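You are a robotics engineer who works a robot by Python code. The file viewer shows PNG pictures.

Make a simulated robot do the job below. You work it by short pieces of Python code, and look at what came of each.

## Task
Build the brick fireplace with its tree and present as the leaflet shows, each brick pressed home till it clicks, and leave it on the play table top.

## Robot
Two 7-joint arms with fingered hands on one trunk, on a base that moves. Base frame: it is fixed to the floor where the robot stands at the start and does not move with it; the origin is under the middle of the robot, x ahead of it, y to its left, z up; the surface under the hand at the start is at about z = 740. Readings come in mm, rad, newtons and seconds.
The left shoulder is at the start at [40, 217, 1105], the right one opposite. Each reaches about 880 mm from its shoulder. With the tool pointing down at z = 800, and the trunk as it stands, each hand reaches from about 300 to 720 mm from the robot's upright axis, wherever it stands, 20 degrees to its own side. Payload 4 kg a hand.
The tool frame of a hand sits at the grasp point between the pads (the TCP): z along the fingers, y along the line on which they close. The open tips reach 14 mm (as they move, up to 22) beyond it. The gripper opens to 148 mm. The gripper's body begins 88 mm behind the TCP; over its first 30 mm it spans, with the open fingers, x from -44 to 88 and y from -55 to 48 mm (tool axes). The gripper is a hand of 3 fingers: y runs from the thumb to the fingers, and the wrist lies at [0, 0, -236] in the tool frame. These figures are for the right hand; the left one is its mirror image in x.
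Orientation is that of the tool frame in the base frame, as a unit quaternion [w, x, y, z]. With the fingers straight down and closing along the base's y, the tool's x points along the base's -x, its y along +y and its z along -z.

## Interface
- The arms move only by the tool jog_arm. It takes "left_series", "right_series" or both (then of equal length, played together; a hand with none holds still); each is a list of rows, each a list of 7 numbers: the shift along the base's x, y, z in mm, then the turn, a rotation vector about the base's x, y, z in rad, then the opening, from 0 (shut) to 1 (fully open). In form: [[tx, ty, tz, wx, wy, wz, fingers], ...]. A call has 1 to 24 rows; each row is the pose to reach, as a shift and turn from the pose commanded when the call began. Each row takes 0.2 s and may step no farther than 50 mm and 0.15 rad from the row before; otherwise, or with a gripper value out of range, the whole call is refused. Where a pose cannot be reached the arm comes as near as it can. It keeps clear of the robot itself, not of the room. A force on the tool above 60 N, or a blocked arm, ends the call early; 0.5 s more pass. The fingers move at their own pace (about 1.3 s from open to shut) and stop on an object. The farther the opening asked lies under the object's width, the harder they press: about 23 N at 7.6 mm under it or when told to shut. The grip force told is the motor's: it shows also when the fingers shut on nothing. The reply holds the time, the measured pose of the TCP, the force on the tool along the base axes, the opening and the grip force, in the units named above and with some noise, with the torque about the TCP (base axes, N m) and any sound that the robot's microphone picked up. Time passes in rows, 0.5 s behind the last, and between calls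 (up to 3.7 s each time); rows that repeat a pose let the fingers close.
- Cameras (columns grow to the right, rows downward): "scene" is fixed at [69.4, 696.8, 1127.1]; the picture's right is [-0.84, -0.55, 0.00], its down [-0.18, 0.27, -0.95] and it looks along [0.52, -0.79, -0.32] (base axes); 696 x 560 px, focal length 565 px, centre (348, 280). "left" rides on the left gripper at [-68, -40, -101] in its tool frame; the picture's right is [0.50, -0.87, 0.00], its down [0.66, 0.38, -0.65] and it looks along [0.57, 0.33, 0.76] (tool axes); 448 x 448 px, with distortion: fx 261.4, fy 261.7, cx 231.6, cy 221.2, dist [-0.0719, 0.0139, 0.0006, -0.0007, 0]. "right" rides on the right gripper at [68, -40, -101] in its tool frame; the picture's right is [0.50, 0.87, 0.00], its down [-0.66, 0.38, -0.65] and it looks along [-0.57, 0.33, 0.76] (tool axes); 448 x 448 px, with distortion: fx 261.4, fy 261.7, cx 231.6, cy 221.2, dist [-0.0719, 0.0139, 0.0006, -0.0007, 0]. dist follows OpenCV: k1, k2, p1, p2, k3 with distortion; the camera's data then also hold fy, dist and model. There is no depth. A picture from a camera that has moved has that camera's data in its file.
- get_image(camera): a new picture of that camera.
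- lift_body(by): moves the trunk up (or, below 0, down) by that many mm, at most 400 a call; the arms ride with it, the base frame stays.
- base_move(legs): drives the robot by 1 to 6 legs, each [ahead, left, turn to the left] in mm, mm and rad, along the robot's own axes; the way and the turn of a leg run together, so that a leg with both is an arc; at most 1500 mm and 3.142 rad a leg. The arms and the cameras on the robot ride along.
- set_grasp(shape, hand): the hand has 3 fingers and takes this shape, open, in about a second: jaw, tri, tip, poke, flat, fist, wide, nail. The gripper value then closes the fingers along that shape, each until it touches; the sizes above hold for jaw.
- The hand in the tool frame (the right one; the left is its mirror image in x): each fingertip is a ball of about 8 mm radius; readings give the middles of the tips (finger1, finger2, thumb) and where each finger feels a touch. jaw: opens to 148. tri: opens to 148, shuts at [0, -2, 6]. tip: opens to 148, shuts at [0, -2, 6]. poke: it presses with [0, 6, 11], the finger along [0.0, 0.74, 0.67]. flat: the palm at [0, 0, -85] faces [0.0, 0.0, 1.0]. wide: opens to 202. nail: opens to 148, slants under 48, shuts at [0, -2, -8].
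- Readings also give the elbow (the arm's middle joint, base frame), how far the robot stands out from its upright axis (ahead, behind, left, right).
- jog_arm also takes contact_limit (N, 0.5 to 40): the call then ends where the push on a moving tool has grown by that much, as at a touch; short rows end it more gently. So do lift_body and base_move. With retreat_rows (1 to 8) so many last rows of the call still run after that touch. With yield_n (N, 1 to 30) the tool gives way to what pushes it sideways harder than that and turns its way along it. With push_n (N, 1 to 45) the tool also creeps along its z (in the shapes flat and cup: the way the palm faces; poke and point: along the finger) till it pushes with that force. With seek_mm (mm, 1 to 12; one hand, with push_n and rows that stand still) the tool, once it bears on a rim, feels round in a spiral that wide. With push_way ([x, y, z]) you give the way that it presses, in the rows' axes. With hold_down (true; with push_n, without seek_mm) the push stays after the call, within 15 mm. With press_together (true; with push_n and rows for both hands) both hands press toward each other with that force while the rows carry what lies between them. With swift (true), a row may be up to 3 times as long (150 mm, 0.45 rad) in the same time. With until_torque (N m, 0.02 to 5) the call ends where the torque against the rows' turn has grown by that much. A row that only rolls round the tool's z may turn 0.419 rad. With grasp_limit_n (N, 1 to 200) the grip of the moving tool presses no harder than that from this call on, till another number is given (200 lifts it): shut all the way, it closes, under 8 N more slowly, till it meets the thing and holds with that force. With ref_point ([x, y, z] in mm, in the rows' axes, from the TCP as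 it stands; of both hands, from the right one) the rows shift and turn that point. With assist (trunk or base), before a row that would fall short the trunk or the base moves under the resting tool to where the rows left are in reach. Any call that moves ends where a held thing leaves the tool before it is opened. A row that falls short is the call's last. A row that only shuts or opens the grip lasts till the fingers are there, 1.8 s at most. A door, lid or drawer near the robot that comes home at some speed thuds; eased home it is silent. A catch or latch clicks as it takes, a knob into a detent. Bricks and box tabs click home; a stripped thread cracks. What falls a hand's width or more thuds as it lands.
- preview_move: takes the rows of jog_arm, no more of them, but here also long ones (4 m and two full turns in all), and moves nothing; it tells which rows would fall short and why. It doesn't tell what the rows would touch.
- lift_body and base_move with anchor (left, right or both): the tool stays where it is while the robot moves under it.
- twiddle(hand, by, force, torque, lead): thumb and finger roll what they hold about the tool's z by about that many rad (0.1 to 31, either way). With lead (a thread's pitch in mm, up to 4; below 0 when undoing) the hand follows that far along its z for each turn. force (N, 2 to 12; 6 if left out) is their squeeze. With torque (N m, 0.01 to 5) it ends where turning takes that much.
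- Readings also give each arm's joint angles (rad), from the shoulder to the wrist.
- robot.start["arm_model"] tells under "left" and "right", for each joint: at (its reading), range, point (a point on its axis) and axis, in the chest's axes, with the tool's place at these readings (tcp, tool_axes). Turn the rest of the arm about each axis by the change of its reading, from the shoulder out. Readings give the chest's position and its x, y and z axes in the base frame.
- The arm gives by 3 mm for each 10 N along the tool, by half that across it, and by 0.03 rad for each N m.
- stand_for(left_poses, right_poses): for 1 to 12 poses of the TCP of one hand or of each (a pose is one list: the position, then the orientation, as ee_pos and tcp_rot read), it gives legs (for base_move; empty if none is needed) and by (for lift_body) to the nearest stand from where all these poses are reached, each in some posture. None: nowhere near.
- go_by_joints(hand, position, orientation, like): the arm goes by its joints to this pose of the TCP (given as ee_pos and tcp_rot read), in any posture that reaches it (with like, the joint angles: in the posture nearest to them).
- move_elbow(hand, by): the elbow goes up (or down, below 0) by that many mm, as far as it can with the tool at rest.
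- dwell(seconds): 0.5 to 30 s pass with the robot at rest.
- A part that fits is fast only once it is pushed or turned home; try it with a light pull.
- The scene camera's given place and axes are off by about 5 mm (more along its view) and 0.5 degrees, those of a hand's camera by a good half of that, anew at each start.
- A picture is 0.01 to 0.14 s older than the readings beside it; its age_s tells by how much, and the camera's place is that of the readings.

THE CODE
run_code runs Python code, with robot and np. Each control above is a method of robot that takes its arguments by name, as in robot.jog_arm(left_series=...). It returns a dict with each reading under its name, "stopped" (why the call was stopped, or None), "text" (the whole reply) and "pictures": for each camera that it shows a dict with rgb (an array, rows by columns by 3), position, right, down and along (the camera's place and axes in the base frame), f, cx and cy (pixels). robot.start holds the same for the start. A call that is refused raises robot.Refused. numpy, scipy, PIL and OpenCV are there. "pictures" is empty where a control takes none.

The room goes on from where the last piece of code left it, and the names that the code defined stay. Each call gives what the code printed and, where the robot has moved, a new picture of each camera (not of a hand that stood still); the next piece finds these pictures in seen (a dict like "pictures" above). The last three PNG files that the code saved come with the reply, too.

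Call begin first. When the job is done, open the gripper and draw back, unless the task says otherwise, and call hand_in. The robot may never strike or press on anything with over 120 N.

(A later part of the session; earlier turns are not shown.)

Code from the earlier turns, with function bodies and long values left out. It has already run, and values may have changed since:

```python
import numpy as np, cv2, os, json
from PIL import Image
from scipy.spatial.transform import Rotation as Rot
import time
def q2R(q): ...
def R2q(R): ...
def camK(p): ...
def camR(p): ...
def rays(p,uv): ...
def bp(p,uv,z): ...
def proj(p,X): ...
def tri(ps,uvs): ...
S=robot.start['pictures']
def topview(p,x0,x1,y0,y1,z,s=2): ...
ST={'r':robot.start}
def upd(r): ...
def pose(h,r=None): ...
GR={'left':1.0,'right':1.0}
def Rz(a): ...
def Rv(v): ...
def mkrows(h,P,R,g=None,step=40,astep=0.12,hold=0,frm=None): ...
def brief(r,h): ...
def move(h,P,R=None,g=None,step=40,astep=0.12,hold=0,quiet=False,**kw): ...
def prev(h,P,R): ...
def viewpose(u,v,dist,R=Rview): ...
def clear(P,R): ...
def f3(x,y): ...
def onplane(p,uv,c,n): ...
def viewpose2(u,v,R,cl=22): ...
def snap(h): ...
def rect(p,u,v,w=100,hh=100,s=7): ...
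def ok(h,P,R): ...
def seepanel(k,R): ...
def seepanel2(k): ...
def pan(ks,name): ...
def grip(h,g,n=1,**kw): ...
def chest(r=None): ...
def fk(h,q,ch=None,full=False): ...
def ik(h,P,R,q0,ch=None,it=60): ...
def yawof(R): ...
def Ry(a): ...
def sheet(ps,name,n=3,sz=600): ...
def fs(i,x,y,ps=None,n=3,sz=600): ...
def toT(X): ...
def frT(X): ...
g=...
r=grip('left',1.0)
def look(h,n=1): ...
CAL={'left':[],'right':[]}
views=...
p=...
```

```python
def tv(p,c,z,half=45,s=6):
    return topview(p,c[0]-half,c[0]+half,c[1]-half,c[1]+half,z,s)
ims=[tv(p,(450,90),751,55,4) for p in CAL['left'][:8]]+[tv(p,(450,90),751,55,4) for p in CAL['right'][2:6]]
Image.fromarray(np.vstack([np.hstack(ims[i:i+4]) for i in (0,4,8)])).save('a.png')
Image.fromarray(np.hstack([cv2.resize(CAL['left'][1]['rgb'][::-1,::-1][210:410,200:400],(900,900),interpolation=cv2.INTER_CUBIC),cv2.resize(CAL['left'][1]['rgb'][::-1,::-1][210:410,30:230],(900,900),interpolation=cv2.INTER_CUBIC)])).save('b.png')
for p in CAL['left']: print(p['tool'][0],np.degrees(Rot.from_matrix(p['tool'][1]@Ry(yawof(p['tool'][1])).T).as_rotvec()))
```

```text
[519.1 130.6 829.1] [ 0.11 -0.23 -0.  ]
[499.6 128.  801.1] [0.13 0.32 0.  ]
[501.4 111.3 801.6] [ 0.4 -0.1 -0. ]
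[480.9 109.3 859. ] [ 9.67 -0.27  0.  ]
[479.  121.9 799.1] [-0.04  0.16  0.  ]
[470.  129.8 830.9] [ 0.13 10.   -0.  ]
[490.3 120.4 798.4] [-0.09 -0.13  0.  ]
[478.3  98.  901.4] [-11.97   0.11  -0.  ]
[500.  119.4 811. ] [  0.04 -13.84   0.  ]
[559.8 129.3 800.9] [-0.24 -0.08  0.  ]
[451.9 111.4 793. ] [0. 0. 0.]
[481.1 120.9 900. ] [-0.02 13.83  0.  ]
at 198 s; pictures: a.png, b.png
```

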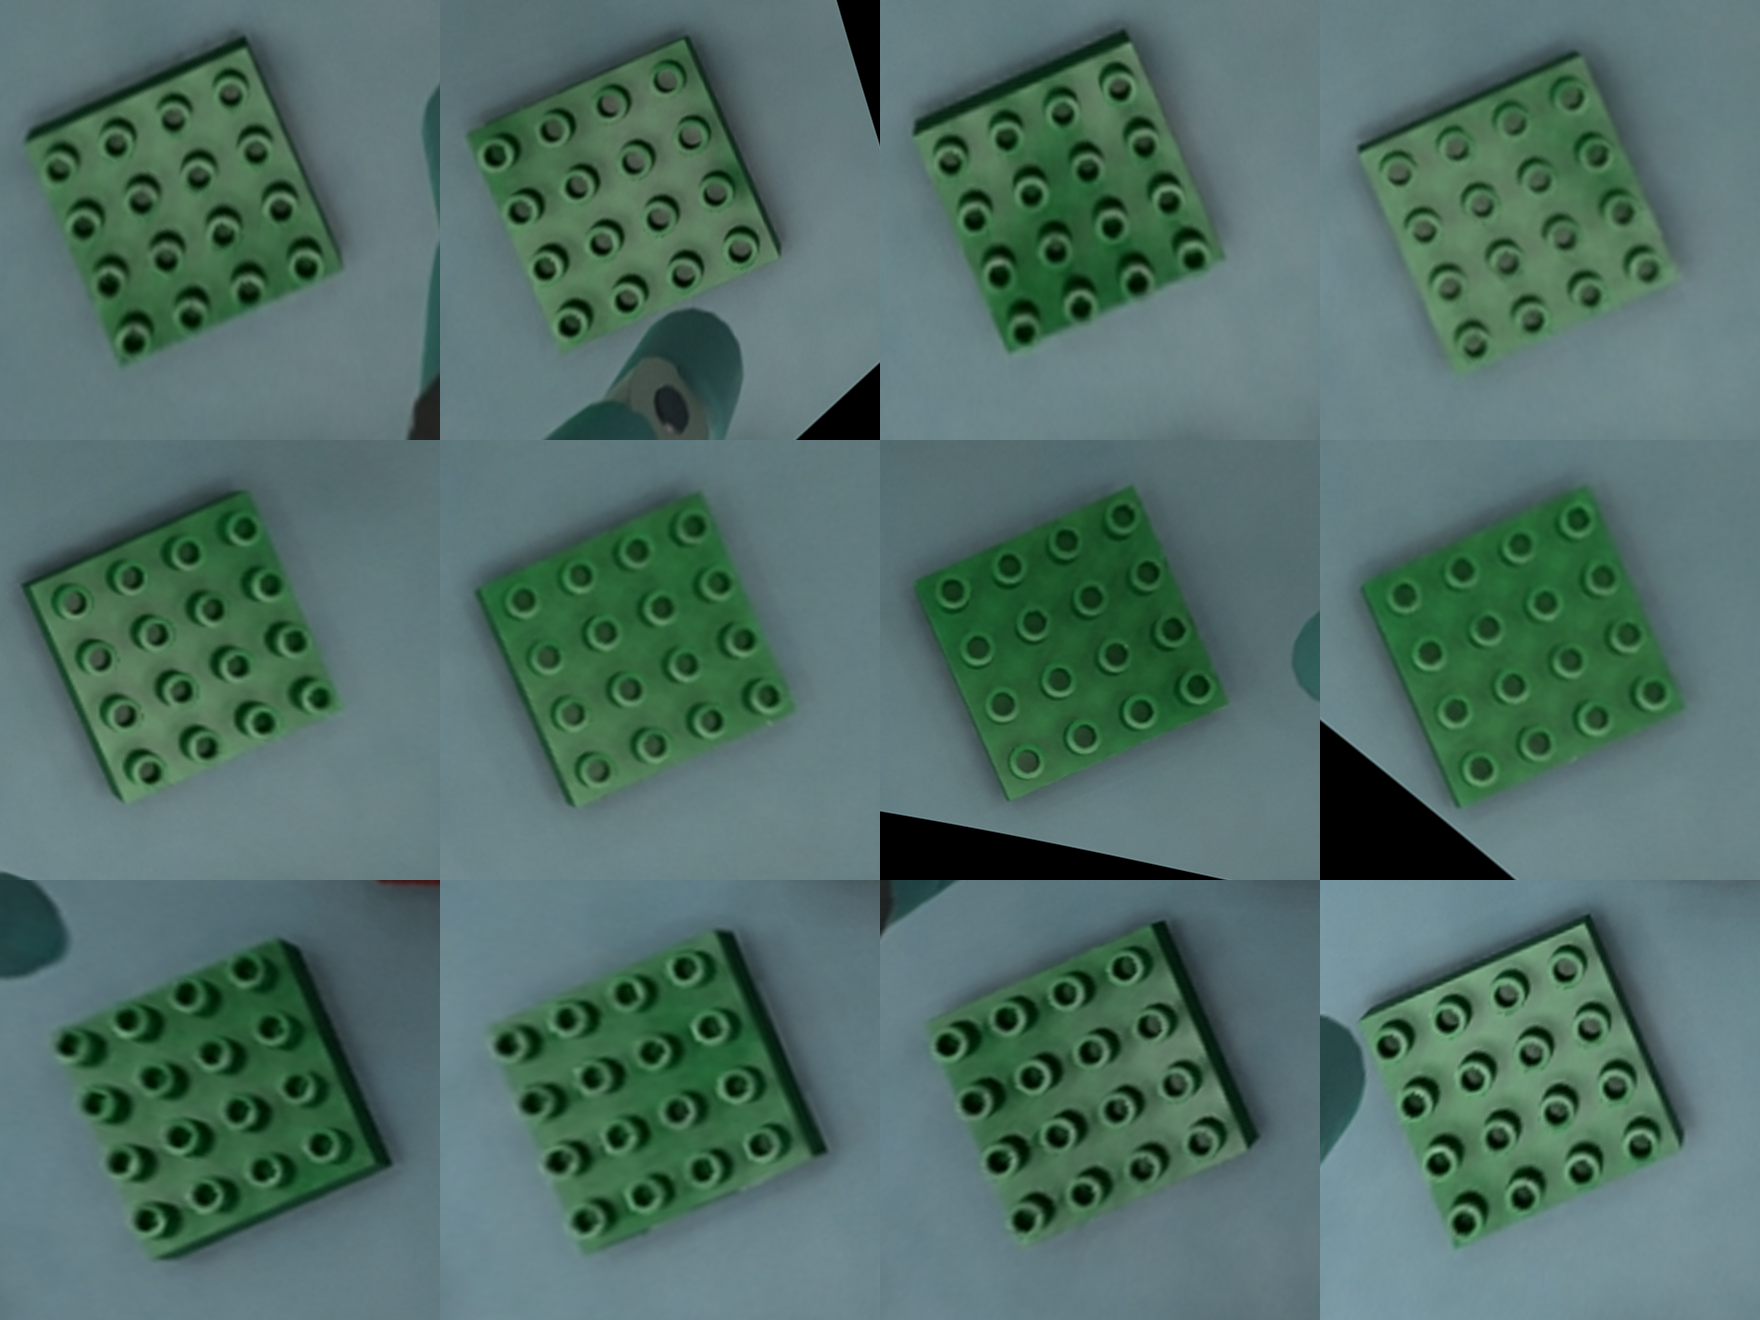

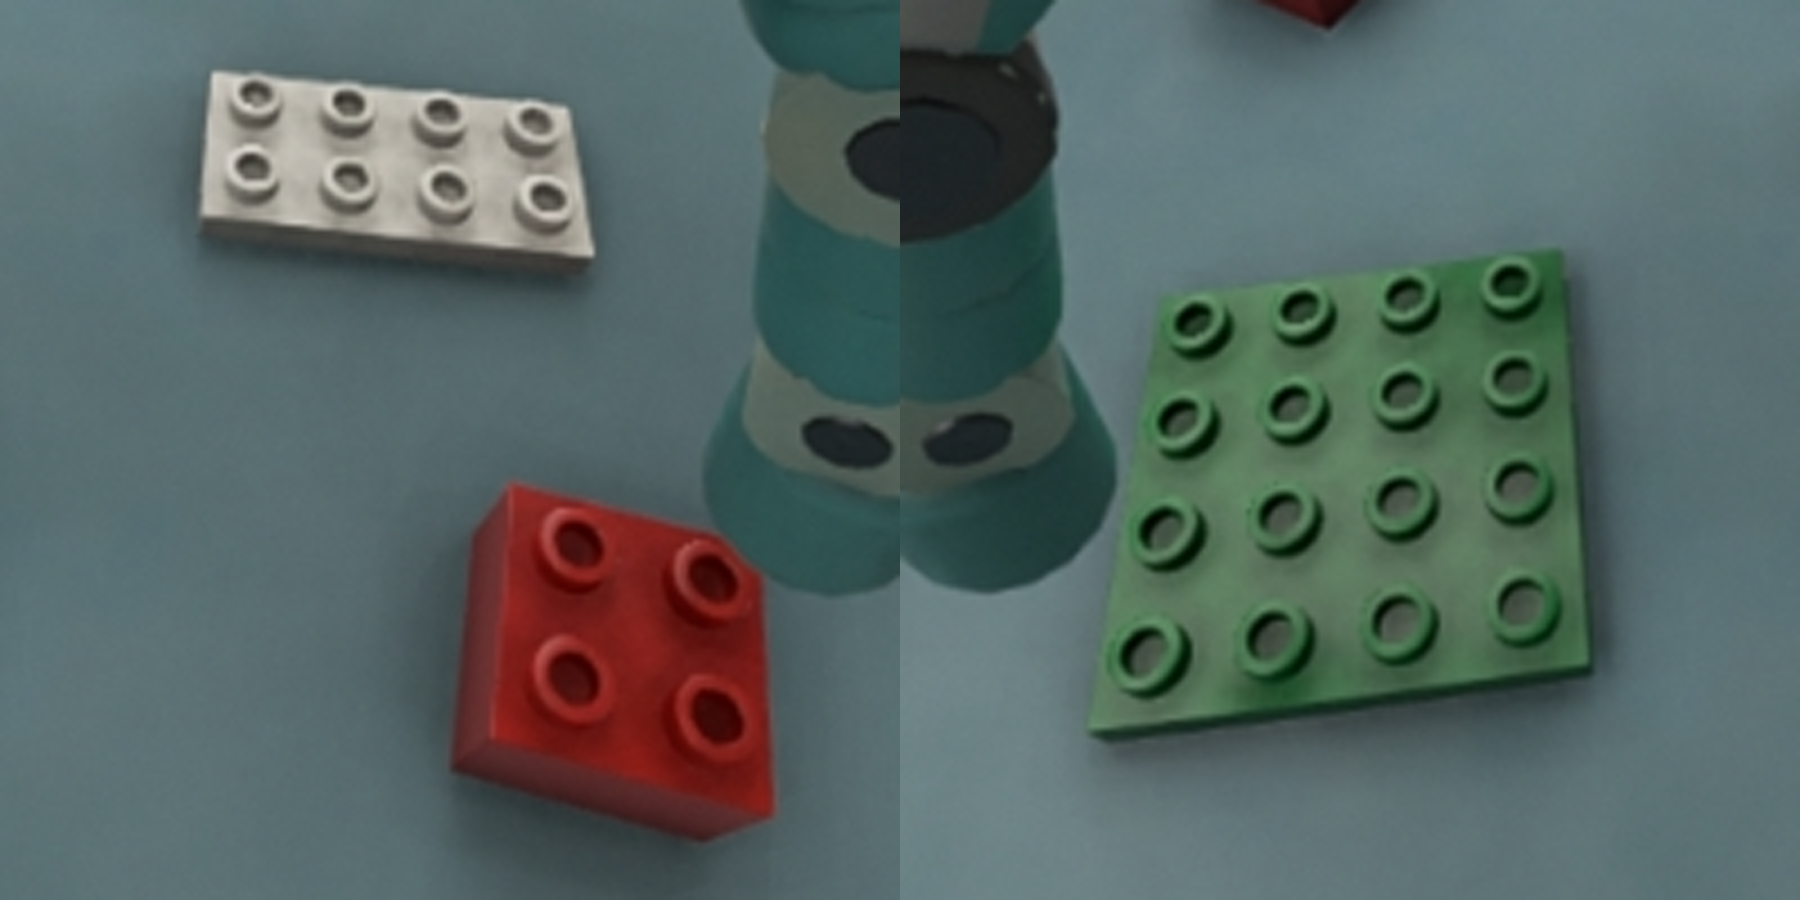

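```python
from scipy import ndimage as ndi
from scipy.optimize import least_squares
DIM=dict(pitch=16.0,H=19.2,Hp=6.4,hs=3.6,ro=4.7,ri=3.0,gap=0.15,lip=4.0,z0=735.)
# kind: (nx,ny,type)
KIND={'b22':(2,2,'b'),'b24':(4,2,'b'),'p22':(2,2,'p'),'p24':(4,2,'p'),'p44':(4,4,'p'),'base':(10,8,'p'),'arch':(8,2,'a'),'slope':(2,2,'s'),'round':(1,1,'r')}
def kH(k,D=None):
    D=D or DIM; return D['Hp'] if KIND[k][2]=='p' else D['H']
def studs(k,D=None):
    D=D or DIM; nx,ny,t=KIND[k]; a=D['pitch']
    s=np.array([[(i-(nx-1)/2)*a,(j-(ny-1)/2)*a,kH(k,D)+D['hs']] for i in range(nx) for j in range(ny)])
    if t=='s': s=s[s[:,1]>0]     # slope faces -y
    return s
def handmask(ps):
    A=np.array([cv2.GaussianBlur(p['rgb'],(0,0),1).astype(float) for p in ps]); return A
HM={}
polys={'left':[[(0,447),(26,400),(24,385),(12,260),(4,215),(8,185),(22,170),(25,125),(45,102),(75,100),(96,122),(92,150),(84,180),(85,225),(98,255),(118,340),(130,382),(160,365),(210,354),(211,290),(222,277),(240,277),(250,292),(250,354),(300,368),(326,380),(336,345),(360,270),(378,228),(376,165),(365,135),(375,108),(400,101),(425,112),(438,135),(438,165),(447,180),(447,447)]],
'right':[[(0,447),(0,170),(10,150),(10,118),(30,94),(60,90),(82,103),(89,125),(76,155),(73,215),(90,260),(114,355),(124,398),(160,385),(208,372),(212,292),(222,278),(240,278),(250,292),(254,372),(300,382),(342,398),(350,365),(362,310),(390,215),(390,160),(374,130),(382,103),(410,92),(438,103),(447,115),(447,447)]]}
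for h in polys:
    m=np.zeros((448,448),np.uint8); cv2.fillPoly(m,[np.array(polys[h][0],np.int32)],1); HM[h]=m>0
def ringresp(p,c,z,half,s=3,mask=None):
    q=dict(p); im=topview(q,c[0]-half,c[0]+half,c[1]-half,c[1]+half,z,s).astype(np.float32)
    g=np.log(im.mean(2)+8)
    n=int(6.5*s); yy,xx=np.mgrid[-n:n+1,-n:n+1]/s; rr=np.hypot(xx,yy)
    ring=np.exp(-((rr-3.9)/0.6)**2); inn=np.exp(-((rr-2.2)/0.6)**2); out=np.exp(-((rr-5.4)/0.5)**2)
    # sector-wise, saturating
    R=0; ang=np.arctan2(yy,xx)
    for a in np.arange(8)*np.pi/4:
        w=np.maximum(0,np.cos(ang-a))**8
        k1=ring*w/(ring*w).sum(); k2=inn*w/(inn*w).sum(); k3=out*w/(out*w).sum()
        R=R+np.tanh(cv2.filter2D(g,-1,(k1-k2).astype(np.float32))/0.15)+0.5*np.tanh(cv2.filter2D(g,-1,(k1-k3).astype(np.float32))/0.15)
    q['rgb']=np.dstack([(~(HM[p['h']] if mask is None else mask)).astype(np.uint8)*255]*3) if p.get('h') in HM else np.full_like(p['rgb'],255)
    v=topview(q,c[0]-half,c[0]+half,c[1]-half,c[1]+half,z,s)[...,0]>200
    v=cv2.erode(v.astype(np.uint8),np.ones((7*s,7*s),np.uint8))>0
    return np.where(v,R/12,0.15)
def coarse(p,k,c,z0=None,rng=14,yaws=None,mask=None):
    z0=DIM['z0'] if z0 is None else z0; s=3
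    st=studs(k); half=np.ceil(np.abs(st[:,:2]).max()*1.42+rng+10)
    Rm=ringresp(p,c,z0+st[0,2],half,s,mask)
    if yaws is None: yaws=np.arange(0,{'slope':360,'round':1}.get(k,90 if KIND[k][0]==KIND[k][1] else 180),1.5)
    best=(-9,); n=int(rng*s)
    for yw in yaws:
        o=st@Rz(yw).T; acc=0
        for q in o:
            i=int(round((half-q[0])*s)); j=int(round((half-q[1])*s)); acc=acc+Rm[i-n:i+n+1,j-n:j+n+1]
        acc=acc/len(o); i,j=np.unravel_index(acc.argmax(),acc.shape)
        if acc[i,j]>best[0]: best=(float(acc[i,j]),c[0]-(i-n)/s,c[1]-(j-n)/s,yw)
    return np.array(best)
ini={'green44':('p44',(452,92)),'white24':('p24',(542,170)),'red3':('b22',(392,183)),'gray24':('b24',(450,-40)),'brown':('b22',(360,-10)),'blue':('b22',(548,-78)),'red1':('b22',(648,22)),'green':('b22',(492,-140))}
for nme,(k,c) in ini.items():
    print(nme)
    for h in CAL:
        for i,p in enumerate(CAL[h]):
            uv=proj(p,[[c[0],c[1],750]])[0]
            if 20<uv[0]<428 and 20<uv[1]<300 and not HM[h][int(uv[1]),int(uv[0])]:
                b=coarse(p,k,c,rng=12)
                if b[0]>0.55: print('  ',h,i,b)
```

```text
green44
   left 0 [  0.78 445.67 100.    24.  ]
   left 1 [  0.76 451.   103.    24.  ]
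   left 2 [  0.85 447.    96.    24.  ]
   left 3 [  0.73 446.67  92.33  24.  ]
   left 4 [  0.78 451.    91.33  24.  ]
   left 5 [  0.86 453.33  90.33  24.  ]
   left 6 [  0.91 457.    94.67  24.  ]
   left 7 [  0.9  455.    90.67  24.  ]
   left 8 [  0.77 453.    91.67  24.  ]
   left 9 [  0.84 446.67  92.33  24.  ]
   left 10 [  0.73 445.33  94.    24.  ]
   left 11 [  0.74 443.67 100.    24.  ]
   right 0 [  0.71 455.67 102.33  24.  ]
   right 2 [  0.64 453.   103.33  24.  ]
   right 3 [  0.71 450.67 101.67  24.  ]
   right 4 [  0.65 448.67 101.    24.  ]
   right 5 [  0.62 446.33  98.67  24.  ]
   right 7 [  0.62 449.    98.    24.  ]
   right 8 [  0.58 449.33 100.    24.  ]
   right 9 [  0.64 450.   102.    24.  ]
   right 10 [  0.58 453.   101.67  24.  ]
   right 11 [  0.78 453.33  98.33  24.  ]
white24
   left 0 [  0.88 538.33 181.33   7.5 ]
   left 2 [  0.9 539.  177.    7.5]
   left 3 [  0.6  539.67 174.     7.5 ]
   left 4 [  0.92 543.67 172.33   7.5 ]
   left 5 [  0.7  545.67 171.     7.5 ]
   left 6 [  0.88 550.   176.33   7.5 ]
   left 8 [  0.92 545.67 172.33   7.5 ]
   left 9 [  0.88 539.33 173.33   7.5 ]
   right 11 [  0.69 547.33 180.     7.5 ]
red3
   left 1 [  0.6 394.  195.   78. ]
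   left 2 [  0.67 387.67 195.    76.5 ]
   left 4 [  0.78 391.33 190.33  76.5 ]
   right 3 [  0.56 386.   189.33  76.5 ]
   right 11 [  0.57 395.   192.    79.5 ]
gray24
   left 3 [  0.82 445.33 -39.     1.5 ]
   left 5 [  0.85 451.67 -39.67   0.  ]
   left 7 [  0.83 453.33 -40.67   1.5 ]
   left 11 [  0.81 442.   -32.33   1.5 ]
   right 0 [  0.74 453.33 -32.     0.  ]
   right 1 [  0.76 452.33 -35.33   0.  ]
   right 2 [  0.77 450.33 -31.33   0.  ]
   right 3 [  0.73 447.67 -32.33   0.  ]
   right 4 [  0.67 446.   -34.     0.  ]
   right 5 [  0.73 443.67 -36.67   0.  ]
   right 6 [  0.71 445.33 -38.67   0.  ]
   right 7 [  0.84 447.   -34.67   0.  ]
   right 8 [  0.63 447.   -35.     0.  ]
   right 9 [  0.58 447.33 -33.     0.  ]
   right 11 [  0.82 451.   -34.     0.  ]
brown
   left 7 [  0.73 364.33  -6.33  46.5 ]
   left 10 [  0.79 355.    -3.    46.5 ]
   right 1 [  0.59 361.33   0.33  46.5 ]
   right 4 [  0.79 355.     2.    46.5 ]
   right 5 [  0.73 352.33  -0.33  46.5 ]
   right 6 [  0.8  354.33  -2.67  46.5 ]
   right 7 [  0.78 358.     0.67  46.5 ]
   right 8 [  0.8  356.     0.67  46.5 ]
   right 11 [  0.67 360.67   1.67  46.5 ]
blue
   left 7 [  0.63 550.   -79.67  60.  ]
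   right 0 [  0.74 552.33 -72.67  60.  ]
   right 1 [  0.75 551.67 -76.    61.5 ]
   right 7 [  0.94 544.67 -74.33  60.  ]
   right 11 [  0.7  548.67 -74.    61.5 ]
red1
   left 7 [  0.65 653.33  24.33  73.5 ]
   left 8 [  0.68 649.67  26.    73.5 ]
   right 0 [  0.61 659.33  33.33  73.5 ]
   right 11 [  0.71 653.67  30.67  73.5 ]
green
   left 7 [   0.61  499.33 -144.     70.5 ]
   right 7 [   0.83  493.33 -139.67   73.5 ]
at 198 s; pictures: none, as the robot has not moved
```

```python
DK=['pitch','H','Hp','hs','ro','ri','gap','lip']
def dvec(D=None): D=D or DIM; return np.array([D[k] for k in DK])
def lin(**kw):
    v=np.zeros(len(DK))
    for k,x in kw.items(): v[DK.index(k)]=x
    return v
_MC={}
def model(k):
    if k in _MC: return _MC[k]
    nx,ny,t=KIND[k]; Hh=lin(Hp=1) if t=='p' else lin(H=1)
    A=[];T=[];M=[];N1=[];N2=[];TY=[]
    def add(a,tt,m,n1,n2,ty): A.append(a);T.append(tt);M.append(m);N1.append(n1);N2.append(n2);TY.append(ty)
    up_=np.array([0,0,1.])
    na=16 if nx*ny<=16 else 10
    for i in range(nx):
        for j in range(ny):
            if t=='s' and j==0: continue
            for a in (np.arange(na)+0.5*((i+j)%2))*2*np.pi/na:
                c,s=np.cos(a),np.sin(a); rad=np.array([c,s,0]); tt=np.array([-s,c,0])
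                add([lin(pitch=i-(nx-1)/2,ri=c),lin(pitch=j-(ny-1)/2,ri=s),Hh+lin(hs=1)],tt,rad,up_,up_,0)
                add([lin(pitch=i-(nx-1)/2,ro=c),lin(pitch=j-(ny-1)/2,ro=s),Hh+lin(hs=1)],tt,-rad,rad,rad,1)
    hx=lin(pitch=nx/2,gap=-1); hy=lin(pitch=ny/2,gap=-1); Z=lin(); dv=dvec()
    def edge(a,b,n1,n2,ty):
        a=np.array(a);b=np.array(b); dd_=(b-a)@dv; L=np.linalg.norm(dd_); n=max(1,int((L-2)/2.0))
        for f in (1.5+(np.arange(n)+0.5)/n*(L-3))/L: add(a+(b-a)*f,dd_/L,np.zeros(3),np.array(n1,float),np.array(n2,float),ty)
    if t=='r':
        for a in np.arange(32)*2*np.pi/32:
            c,s=np.cos(a),np.sin(a); rad=np.array([c,s,0]); tt=np.array([-s,c,0])
            add([hx*c,hx*s,Hh],tt,np.zeros(3),up_,up_,2); add([hx*c,hx*s,Z],tt,np.zeros(3),rad,rad,3)
    elif t=='s':
        lp=lin(lip=1); ns=np.array([0,-0.69,0.72])
        edge([-hx,hy,Hh],[hx,hy,Hh],up_,up_,2); edge([-hx,Z,Hh],[hx,Z,Hh],up_,up_,5)
        edge([-hx,-hy,lp],[hx,-hy,lp],ns,[0,-1,0],2); edge([-hx,-hy,Z],[hx,-hy,Z],[0,-1,0],[0,-1,0],3); edge([-hx,hy,Z],[hx,hy,Z],[0,1,0],[0,1,0],3)
        for sx in (-1,1):
            edge([sx*hx,Z,Hh],[sx*hx,hy,Hh],up_,up_,2); edge([sx*hx,Z,Hh],[sx*hx,-hy,lp],ns,[sx,0,0],2)
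            edge([sx*hx,-hy,Z],[sx*hx,hy,Z],[sx,0,0],[sx,0,0],3); edge([sx*hx,hy,Z],[sx*hx,hy,Hh],[sx,0,0],[0,1,0],4)
    else:
        for sg in (-1,1):
            edge([-hx,sg*hy,Hh],[hx,sg*hy,Hh],up_,up_,2); edge([sg*hx,-hy,Hh],[sg*hx,hy,Hh],up_,up_,2)
            if t!='a': edge([-hx,sg*hy,Z],[hx,sg*hy,Z],[0,sg,0],[0,sg,0],3)
            edge([sg*hx,-hy,Z],[sg*hx,hy,Z],[sg,0,0],[sg,0,0],3)
            if t!='p':
                for s2 in (-1,1): edge([sg*hx,s2*hy,Z],[sg*hx,s2*hy,Hh],[sg,0,0],[0,s2,0],4)
    _MC[k]=dict(A=np.array(A),T=np.array(T),M=np.array(M),N1=np.array(N1),N2=np.array(N2),TY=np.array(TY)); return _MC[k]
def boxhit(X,C,lo,hi):
    dd_=C-X; dd_=np.where(np.abs(dd_)<1e-9,1e-9,dd_); t1=(lo-X)/dd_; t2=(hi-X)/dd_
    tn=np.minimum(t1,t2).max(1); tf=np.maximum(t1,t2).min(1); return (tf>np.maximum(tn,0.002))&(tn<1)
def visible(k,C):
    m=model(k); X=m['A']@dvec(); v=C-X; v/=np.linalg.norm(v,axis=1)[:,None]
    vis=((v*m['N1']).sum(1)>0.17)|((v*m['N2']).sum(1)>0.17)
    st=studs(k); sel=np.where(m['TY']==2)[0]
    for f in (0.35,0.7,1.0):
        Y=X[sel]+v[sel]*((f*DIM['hs']+kH(k)-X[sel,2])/np.maximum(v[sel,2],0.05))[:,None]
        dmin=np.linalg.norm(Y[:,None,:2]-st[None,:,:2],axis=2).min(1); vis[sel[dmin<DIM['ro']+(1.2 if k!='round' else 0.6)]]=False
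    return vis
def measure(p,k,Rp,tp,rng=2.5,mask=None,occ=(),types=None):
    m=model(k); C=Rp.T@(np.array(p['position'])-tp); vis=visible(k,C)
    if types is not None: vis&=np.isin(m['TY'],types)
    Xw=(m['A']@dvec())@Rp.T+tp
    for (ko,Ro,to) in occ:
        nx,ny,_=KIND[ko]; hi=np.array([nx*8+0.8,ny*8+0.8,kH(ko)+DIM['hs']]); lo=np.array([-hi[0],-hi[1],0.5])
        vis&=~boxhit((Xw-to)@Ro,Ro.T@(np.array(p['position'])-to),lo,hi)
    idx=np.where(vis)[0]; Xw=Xw[idx]
    if len(idx)==0: return None
    uv=proj(p,Xw); tt=proj(p,Xw+0.3*m['T'][idx]@Rp.T)-uv; tt/=np.linalg.norm(tt,axis=1)[:,None]+1e-9
    nn=np.c_[-tt[:,1],tt[:,0]]
    mm=proj(p,Xw+0.3*m['M'][idx]@Rp.T)-uv; sg=np.sign((mm*nn).sum(1)); nn=nn*np.where(sg==0,1,sg)[:,None]
    Hh,Ww=p['rgb'].shape[:2]
    okk=(uv[:,0]>4)&(uv[:,0]<Ww-5)&(uv[:,1]>4)&(uv[:,1]<Hh-5)
    if mask is None: mask=p.get('mask',HM.get(p.get('h')))
    if mask is not None:
        ii=np.clip(uv.round().astype(int),0,447); okk&=~mask[ii[:,1],ii[:,0]]
    idx,uv,nn,tt,sg=idx[okk],uv[okk],nn[okk],tt[okk],sg[okk]
    if len(idx)==0: return None
    if 'lg' not in p: p['lg']=np.log(cv2.GaussianBlur(p['rgb'].astype(np.float32),(0,0),0.5)+25)
    ss=np.arange(-rng-0.75,rng+0.76,0.25)
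    prof=0
    for o in (-0.6,0,0.6):
        Q=(uv[:,None]+nn[:,None]*ss[None,:,None]+o*tt[:,None]).astype(np.float32)
        prof=prof+cv2.remap(p['lg'],Q[...,0],Q[...,1],cv2.INTER_CUBIC)/3
    prof=np.exp(prof)**0.8/100**0.8
    g=prof[:,4:]-prof[:,:-4]; s2=ss[2:-2]
    G=np.where((sg!=0)[:,None],g.mean(2),np.sqrt((g**2).mean(2)))
    j=(G[:,1:-1]*np.exp(-0.5*(s2[1:-1]/(rng*1.0))**2)*((G[:,1:-1]>=G[:,2:])&(G[:,1:-1]>=G[:,:-2]))).argmax(1)+1; ar=np.arange(len(j))
    a,b,c=G[ar,j-1],G[ar,j],G[ar,j+1]; den=a-2*b+c
    off=s2[j]+0.25*np.clip(0.5*(a-c)/np.where(np.abs(den)<1e-9,-1e-9,den),-1,1)
    good=(b>0.02)&(b>=a)&(b>=c)
    w=np.clip(b/0.08,0,1)*np.array([1,0.8,1,0.6,0.8,0.5])[m['TY'][idx]]
    return dict(k=k,idx=idx[good],uv=(uv+nn*off[:,None])[good],n=nn[good],w=w[good],off=off[good],ntot=len(idx))
def resid(p,ms,Rp,tp,dv=None):
    X=(model(ms['k'])['A'][ms['idx']]@(dvec() if dv is None else dv))@Rp.T+tp
    return ((proj(p,X)-ms['uv'])*ms['n']).sum(1)
def withpose(p,C,Rc):
    q=dict(p); q['position']=C; q['right'],q['down'],q['along']=Rc.T; return q
def corr(p,x):   # correction in the camera's own axes
    Rc=camR(p); return withpose(p,np.array(p['position'])+Rc@x[:3],Rc@Rv(np.radians(x[3:6])))
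# init from coarse detections
names=list(ini); det=[]
allv=[p for h in CAL for p in CAL[h]]
for p in allv: p['lg']=np.log(cv2.GaussianBlur(p['rgb'].astype(np.float32),(0,0),0.5)+25)
P0={'green44':(450,97,24),'white24':(543,177,7.5),'red3':(391,191,77),'gray24':(448,-35,0.5),'brown':(358,0,46.5),'blue':(548,-75,60),'red1':(653,29,73.5),'green':(495,-141,72)}
for vi,p in enumerate(allv):
    for ni,nme in enumerate(names):
        k=ini[nme][0]; c=P0[nme]; uv=proj(p,[[c[0],c[1],750]])[0]
        if 20<uv[0]<428 and 20<uv[1]<300 and not HM[p['h']][int(uv[1]),int(uv[0])]:
            b=coarse(p,k,c[:2],rng=10,yaws=[c[2]])
            if b[0]>0.55:
                X=studs(k)@Rz(b[3]).T+[b[1],b[2],735]; det.append((vi,ni,proj(p,X)))
nN=len(names)
def f0(x):
    D=dict(DIM,pitch=x[13]); out=[]
    ps=[corr(p,x[:6] if p['h']=='left' else x[6:12]) for p in allv]
    for vi,ni,uv in det:
        c=x[14+3*ni:17+3*ni]; X=studs(ini[names[ni]][0],D)@Rz(c[2]).T+[c[0],c[1],x[12]]
        out.append((proj(ps[vi],X)-uv).ravel()/np.sqrt(len(X)))
    return np.concatenate(out)
x0=np.r_[np.zeros(12),735,16,np.array([P0[n] for n in names]).ravel()]
sol=least_squares(f0,x0,loss='soft_l1',f_scale=0.4); x1=sol.x
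print(x1[:6],x1[6:12],x1[12:14],x1[14:].reshape(-1,3),np.sqrt(np.sum(sol.fun**2)/len(det)/2))
```

```text
[ 0.94 -0.39 -6.52  0.24 -0.01  0.03] [-1.   -0.8  -0.32 -0.13  0.37 -0.06] [740.3  15.7] [[ 451.37   96.76   24.07]
 [ 543.68  177.45    7.58]
 [ 393.    195.51   77.04]
 [ 449.32  -33.72    0.75]
 [ 360.99    0.61   46.72]
 [ 545.11  -72.15   60.21]
 [ 647.31   30.74   73.47]
 [ 494.95 -135.48   72.21]] 0.9003120114832978
at 198 s; pictures: none, as the robot has not moved
```

```python
from scipy.sparse import lil_matrix
MOUNT={'left':x1[:6].copy(),'right':x1[6:12].copy()}
parts=x1[14:].reshape(-1,3).copy(); DIM['z0']=x1[12]; DIM['pitch']=15.9
nV=len(allv); vc=np.zeros((nV,6))
# per-view start from the coarse detections
for vi,p in enumerate(allv):
    def f(x):
        q=corr(corr(p,MOUNT[p['h']]),x); out=[x[:3]/1.5,x[3:]/0.15]
        for v2,ni,uv in det:
            if v2==vi:
                c=parts[ni]; X=studs(ini[names[ni]][0])@Rz(c[2]).T+[c[0],c[1],DIM['z0']]; out.append((proj(q,X)-uv).ravel()/np.sqrt(len(X))/0.4)
        return np.concatenate(out)
    vc[vi]=least_squares(f,np.zeros(6),loss='soft_l1').x
def unpack(x): return x[:6],x[6:12],x[12],x[13:21],x[21:21+3*nN].reshape(-1,3),x[21+3*nN:].reshape(-1,6)
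x=np.r_[MOUNT['left'],MOUNT['right'],DIM['z0'],dvec(),parts.ravel(),vc.ravel()]
def gn(fun,x,it=3,eps=1e-3):
    for _ in range(it):
        r=fun(x); J=np.array([(fun(x+eps*e)-r)/eps for e in np.eye(len(x))]).T
        x=x-np.linalg.lstsq(J,r,rcond=None)[0]
    return x
t0=time.time()
for rng in (2.5,1.5,1.2,1.0):
    mL,mR,z0,dv,pp,vc=unpack(x); DIM.update(dict(zip(DK,dv))); DIM['z0']=z0
    N=len(x); Hs=np.zeros((N,N)); gs=np.zeros(N); allr=[]
    for vi,p in enumerate(allv):
        mi=0 if p['h']=='left' else 6
        q=corr(corr(p,x[mi:mi+6]),vc[vi])
        for ni,nme in enumerate(names):
            k=ini[nme][0]; c=pp[ni]; tp=np.array([c[0],c[1],z0])
            if np.linalg.norm(tp-q['position'])>330: continue
            ms=measure(q,k,Rz(c[2]),tp,rng)
            if ms is None or len(ms['idx'])<30: continue
            ids=np.r_[mi:mi+6,12:21,21+3*ni:24+3*ni,21+3*nN+6*vi:27+3*nN+6*vi]
            def f(y): return resid(corr(corr(p,y[:6]),y[18:24]),ms,Rz(y[17]),np.array([y[15],y[16],y[6]]),y[7:15])
            y=x[ids]; r=f(y); J=np.array([(f(y+1e-3*e)-r)/1e-3 for e in np.eye(len(y))]).T
            w=ms['w']/(1+(r/(0.35*rng))**2)/0.8**2; allr.append(r)
            Hs[np.ix_(ids,ids)]+=J.T@(J*w[:,None]); gs[ids]+=J.T@(w*r)
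    pw=np.r_[np.full(21+3*nN,1e-6),np.tile([1,1,1,1/0.1**2,1/0.1**2,1/0.1**2],nV)]; pw[20]=1
    pr_=x.copy(); pr_[:21+3*nN]=0
    x=x-np.linalg.solve(Hs+np.diag(pw),gs+pw*pr_)
    mL,mR,z0,dv,pp,vc=unpack(x)
    print(rng,mL,mR,z0,dv,np.median(np.abs(np.concatenate(allr))),time.time()-t0)
print(vc); print(vc.std(0)); print(pp)
```

```text
2.5 [ 0.98 -1.34 -6.78 -0.03 -0.02 -0.01] [-0.55  0.04 -0.26  0.09  0.3  -0.13] 740.1928325352732 [16.02 18.75  5.8   4.18  4.6   2.85  0.26  4.  ] 0.405271683694658 1.2773659229278564
1.5 [ 1.23 -1.24 -6.99 -0.05 -0.09 -0.04] [-0.51  0.25 -0.43  0.11  0.28 -0.14] 740.2610755449133 [16.03 18.79  5.93  4.26  4.61  2.86  0.26  4.  ] 0.15055773346797952 2.4028351306915283
1.2 [ 1.28 -1.24 -7.05 -0.06 -0.1  -0.05] [-0.5   0.28 -0.47  0.11  0.28 -0.14] 740.2757747886398 [16.03 18.8   5.97  4.25  4.61  2.86  0.26  4.  ] 0.1333327926511279 3.5662715435028076
1.0 [ 1.3  -1.26 -7.07 -0.07 -0.11 -0.05] [-0.5   0.27 -0.47  0.11  0.28 -0.15] 740.2764594497847 [16.03 18.8   5.98  4.25  4.61  2.86  0.26  4.  ] 0.1316094911819501 4.754533290863037
[[-0.35 -0.21  0.47  0.07  0.03 -0.05]
 [ 0.71  0.09 -0.38  0.02  0.06  0.05]
 [-0.81  1.25 -0.   -0.03  0.03  0.02]
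 [-0.46 -0.94  0.73  0.01 -0.06  0.03]
 [-0.8   0.64  0.1  -0.01 -0.04 -0.  ]
 [ 0.77 -0.6  -1.38 -0.   -0.   -0.01]
 [-0.41 -0.26 -0.02  0.01 -0.01  0.03]
 [ 0.64 -0.05  0.2   0.03 -0.1   0.04]
 [ 0.06  0.86 -0.39 -0.1   0.05 -0.01]
 [ 0.22  0.09  0.47 -0.01  0.05 -0.11]
 [-0.23 -0.23  0.15 -0.01  0.03  0.03]
 [ 0.67 -0.62  0.06  0.02 -0.02 -0.01]
 [-0.47 -0.6  -0.08  0.03  0.02 -0.07]
 [-0.18  0.67  0.43 -0.06 -0.01 -0.05]
 [-0.86 -0.15 -0.51 -0.02  0.   -0.06]
 [-0.8  -0.27  0.49 -0.03  0.03  0.02]
 [-0.05  0.02 -0.08  0.06 -0.03  0.07]
 [-0.03 -0.48 -0.32  0.05  0.03 -0.03]
 [ 0.27 -0.36 -0.37  0.07 -0.05  0.04]
 [ 1.22  0.52 -1.2  -0.1  -0.06  0.01]
 [-0.01  0.28  0.83  0.   -0.02  0.04]
 [ 0.68 -0.03  0.36  0.03  0.04  0.08]
 [ 0.11  0.02  0.45  0.    0.01 -0.01]
 [ 0.13  0.39 -0.02 -0.05  0.05 -0.03]]
[0.56 0.51 0.53 0.04 0.04 0.05]
[[ 451.39   96.52   23.66]
 [ 543.47  177.1     7.41]
 [ 391.9   195.34   77.88]
 [ 449.63  -33.77    1.04]
 [ 361.43    0.46   46.92]
 [ 545.65  -72.6    60.85]
 [ 647.78   30.62   73.58]
 [ 495.59 -136.99   72.49]]
at 198 s; pictures: none, as the robot has not moved
```

```python
MOUNT={'left':mL.copy(),'right':mR.copy()}
DIM.update(pitch=16.0,H=19.1,Hp=6.3,hs=4.1,ro=4.62,ri=2.86,gap=0.25,z0=740.1); _MC.clear()
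PARTS={n:dict(k=ini[n][0],R=Rz(pp[i,2]),t=np.array([pp[i,0],pp[i,1],740.1])) for i,n in enumerate(names)}
TC={}
for h in CAL:
    ts=[];Rs=[];nom=[]
    for vi,p in enumerate(allv):
        if p['h']!=h: continue
        q=corr(corr(p,MOUNT[h]),vc[vi]); P,R=p['tool']; ts.append(R.T@(q['position']-P)); Rs.append(R.T@camR(q)); nom.append(R.T@(p['position']-P))
    print(h,np.mean(ts,0),np.std(ts,0),np.mean(nom,0),np.std(nom,0))
    Rm=Rot.from_matrix(Rs).mean(); print(np.degrees((Rot.from_matrix(Rs)*Rm.inv()).as_rotvec()).std(0))
    nomt=np.array([68.4 if h=='right' else -68.4,-39.5,-101.6])
    TC[h]=(np.mean(ts,0)+0.5*(nomt-np.mean(nom,0)),Rm.as_matrix())
print(TC)
def intool(p):  # the picture with its camera given in the tool frame
    return withpose(p,*TC[p['h']])
def cal(p): return corr(p,MOUNT[p['h']])
def toolfrom(q):
    t,Rm=TC[q['h']]; R=camR(q)@Rm.T; return np.array(q['position'])-R@t,R
def drawballs(p,tips,img,sc_,rad=8,off=(0,0)):
    C=np.array(p['position'])
    for t in tips:
        v=t-C; v/=np.linalg.norm(v); a=np.cross(v,[0.3,0.5,0.8]); a/=np.linalg.norm(a); b=np.cross(v,a)
        th=np.linspace(0,2*np.pi,40); uv=proj(p,t+rad*(np.outer(np.cos(th),a)+np.outer(np.sin(th),b)))
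        cv2.polylines(img,[(((uv-off)+0.5)*sc_).astype(np.int32)],True,(255,255,0),1)
ims=[]
for sh,g in [('jaw',1.0),('jaw',0.22),('nail',0.22)]:
    upd(robot.set_grasp(shape=sh,hand='left')); grip('left',g,3)
    p=look('left'); im=cv2.resize(p['rgb'][80:330,0:448],None,fx=2,fy=2,interpolation=cv2.INTER_CUBIC); drawballs(intool(p),p['tips'],im,2,off=(0,80))
    s_=snap('scene'); P,R=pose('left'); im2=cv2.resize(s_['rgb'][170:340,110:350],None,fx=500/170,fy=500/170,interpolation=cv2.INTER_CUBIC); drawballs(s_,p['tips']@R.T+P,im2,500/170,off=(110,170))
    ims.append(np.hstack([im,im2]))
upd(robot.set_grasp(shape='jaw',hand='left')); GR['left']=1.0
Image.fromarray(np.vstack(ims)).save('a.png')
```

```text
left [ -72.57  -43.49 -106.49] [0.58 0.82 0.78] [ -68.4   -39.58 -101.96] [0.62 1.34 1.12]
[0.06 0.06 0.07]
right [  68.56  -39.86 -102.59] [0.61 0.95 0.93] [  68.72  -39.38 -102.05] [0.82 1.15 1.01]
[0.09 0.04 0.06]
{'left': (array([ -72.57,  -43.45, -106.31]), array([[ 0.5 ,  0.66,  0.57],
       [-0.87,  0.38,  0.33],
       [ 0.  , -0.65,  0.76]])), 'right': (array([  68.4 ,  -39.92, -102.36]), array([[ 0.5 , -0.66, -0.56],
       [ 0.86,  0.38,  0.33],
       [-0.  , -0.65,  0.76]]))}
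at 208 s; pictures: scene, left, a.png
```

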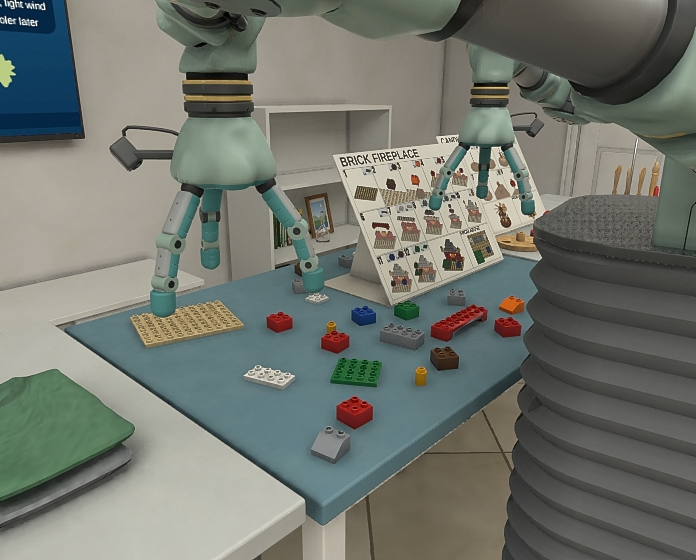

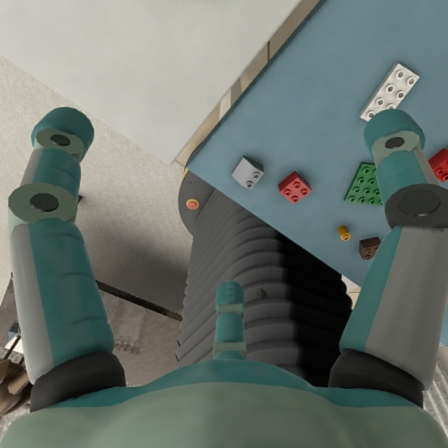

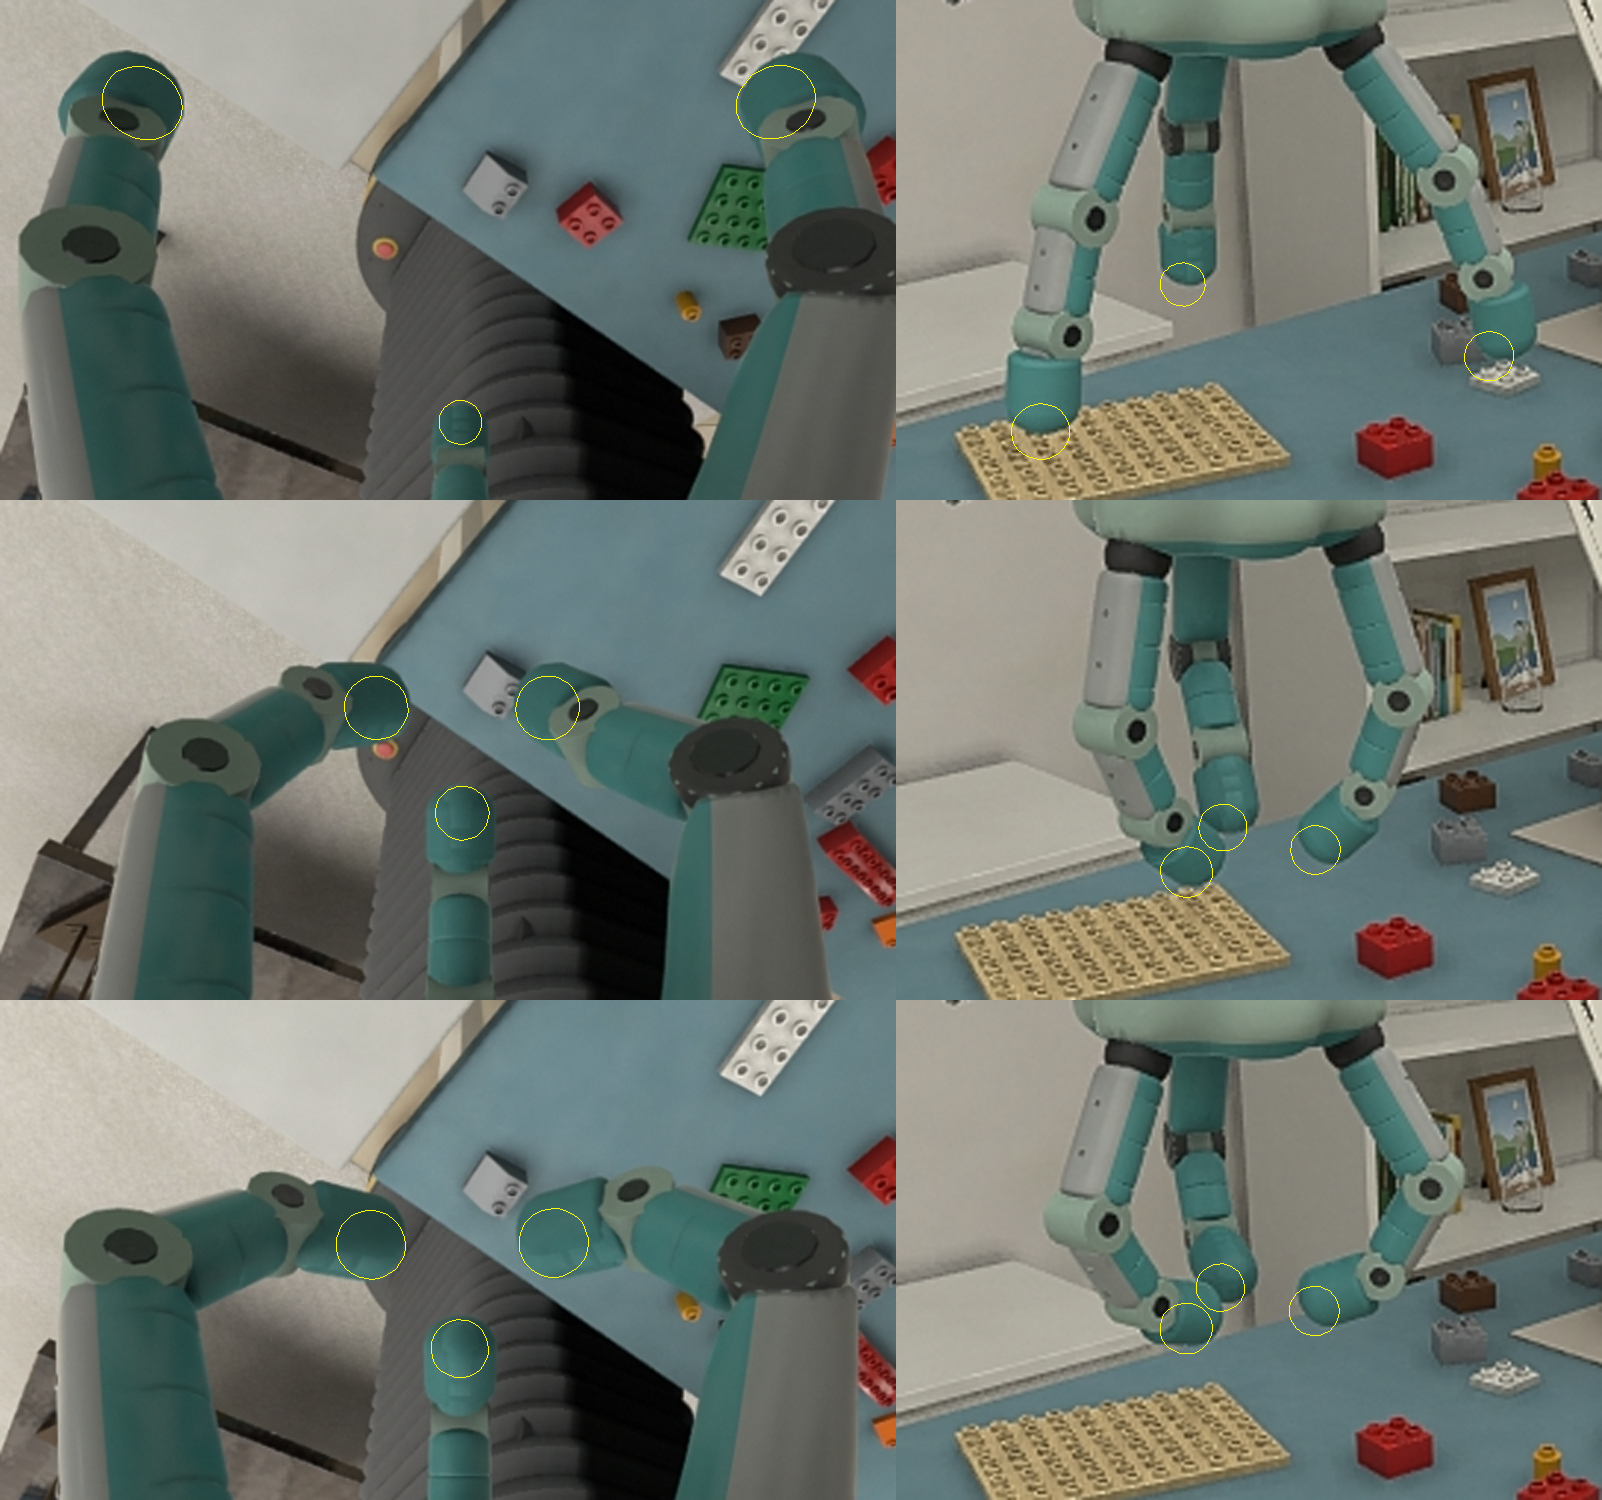

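```python
r=upd(robot.lift_body(by=150))
seq=[([490,120,800],200,(0,0)),([480,100,900],170,(-12,0)),([500,120,810],140,(0,-14)),([560,130,800],90,(0,0)),([450,110,795],60,(0,0))]
move('left',[480,120,950],Ry(130),quiet=True)
for P,yw,t in seq:
    R=Rv(np.radians([t[0],t[1],0]))@Ry(yw); t0=ST['r']['time_s']; n=len(mkrows('left',np.array(P)+[0,0,150],R,hold=3))
    r=move('left',np.array(P)+[0,0,150],R,hold=3,quiet=True); print(n,round(r['time_s']-t0,1),r['left_joint angles'],r['chest position'],r['left_elbow'],r['stopped'])
print(r['text'])
```

```text
14 2.9 [1.466, 0.55, -1.613, 1.824, -2.265, 1.81, 2.637] [20.0, -5.5, 1251.8] [365.2, 381.7, 1215.5] None
8 2.0 [1.59, 0.642, -1.478, 1.913, -2.016, 1.752, 2.126] [19.9, -5.3, 1251.8] [351.6, 411.9, 1258.0] None
9 1.8 [1.593, 0.576, -1.785, 2.032, -2.388, 1.616, 1.902] [19.0, -5.5, 1247.9] [360.3, 393.7, 1247.4] None
11 2.3 [1.651, 0.454, -1.885, 1.52, -1.939, 1.531, 0.593] [19.3, -5.7, 1247.9] [380.0, 353.3, 1266.5] None
8 1.7 [1.681, 0.522, -1.932, 1.988, -2.054, 1.473, 0.51] [19.2, -5.7, 1247.9] [370.9, 374.8, 1274.7] None
time_s: 223.9
left_ee_pos: [450.9, 110.7, 943.4]
left_tcp_rot: [0.002, -0.5, 0.866, -0.003]
left_contact_force: [-0.3, -0.3, -0.3]
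left_mean force: [-0.5, -0.23, 0.05]
left_ft_torque: [0.0, 0.01, -0.03]
left_grip_width: 147.3
left_grip_force: 0.1
left_shape: jaw
left_fingertips: [[-71.5, 41.2, 6.2], [71.4, 40.4, 6.2], [-0.6, -81.7, 6.4]]
left_joint angles: [1.681, 0.522, -1.932, 1.988, -2.054, 1.473, 0.51]
left_elbow: [370.9, 374.8, 1274.7]
right_ee_pos: [401.2, -201.9, 1098.8]
right_tcp_rot: [-0.001, -0.173, 0.985, -0.004]
right_contact_force: [0.3, 0.0, -0.3]
right_mean force: [0.05, 0.13, 0.21]
right_ft_torque: [0.01, 0.0, -0.04]
right_grip_width: 148.0
right_grip_force: 0.0
right_shape: jaw
right_fingertips: [[70.8, 41.7, 6.0], [-71.1, 41.7, 5.8], [0.1, -82.4, 5.6]]
right_joint angles: [1.592, 0.792, -1.248, 2.206, -2.234, 2.332, 1.801]
right_elbow: [317.1, -457.2, 1261.6]
left joints allow a turn about the tool's z of: [3.491, -3.142]
trunk travel left (down, up): [-421.0, 85.0]
robot x, y, heading: [2.0, 0.8, -0.001]
stands out: [546.0, 275.0, 440.0, 534.0]
chest position: [19.2, -5.7, 1247.9]
chest axes: [[0.9999, 0.0004, -0.0158], [-0.0004, 1.0, 0.0041], [0.0158, -0.0041, 0.9999]]
at 224 s; pictures: scene, right, left
```

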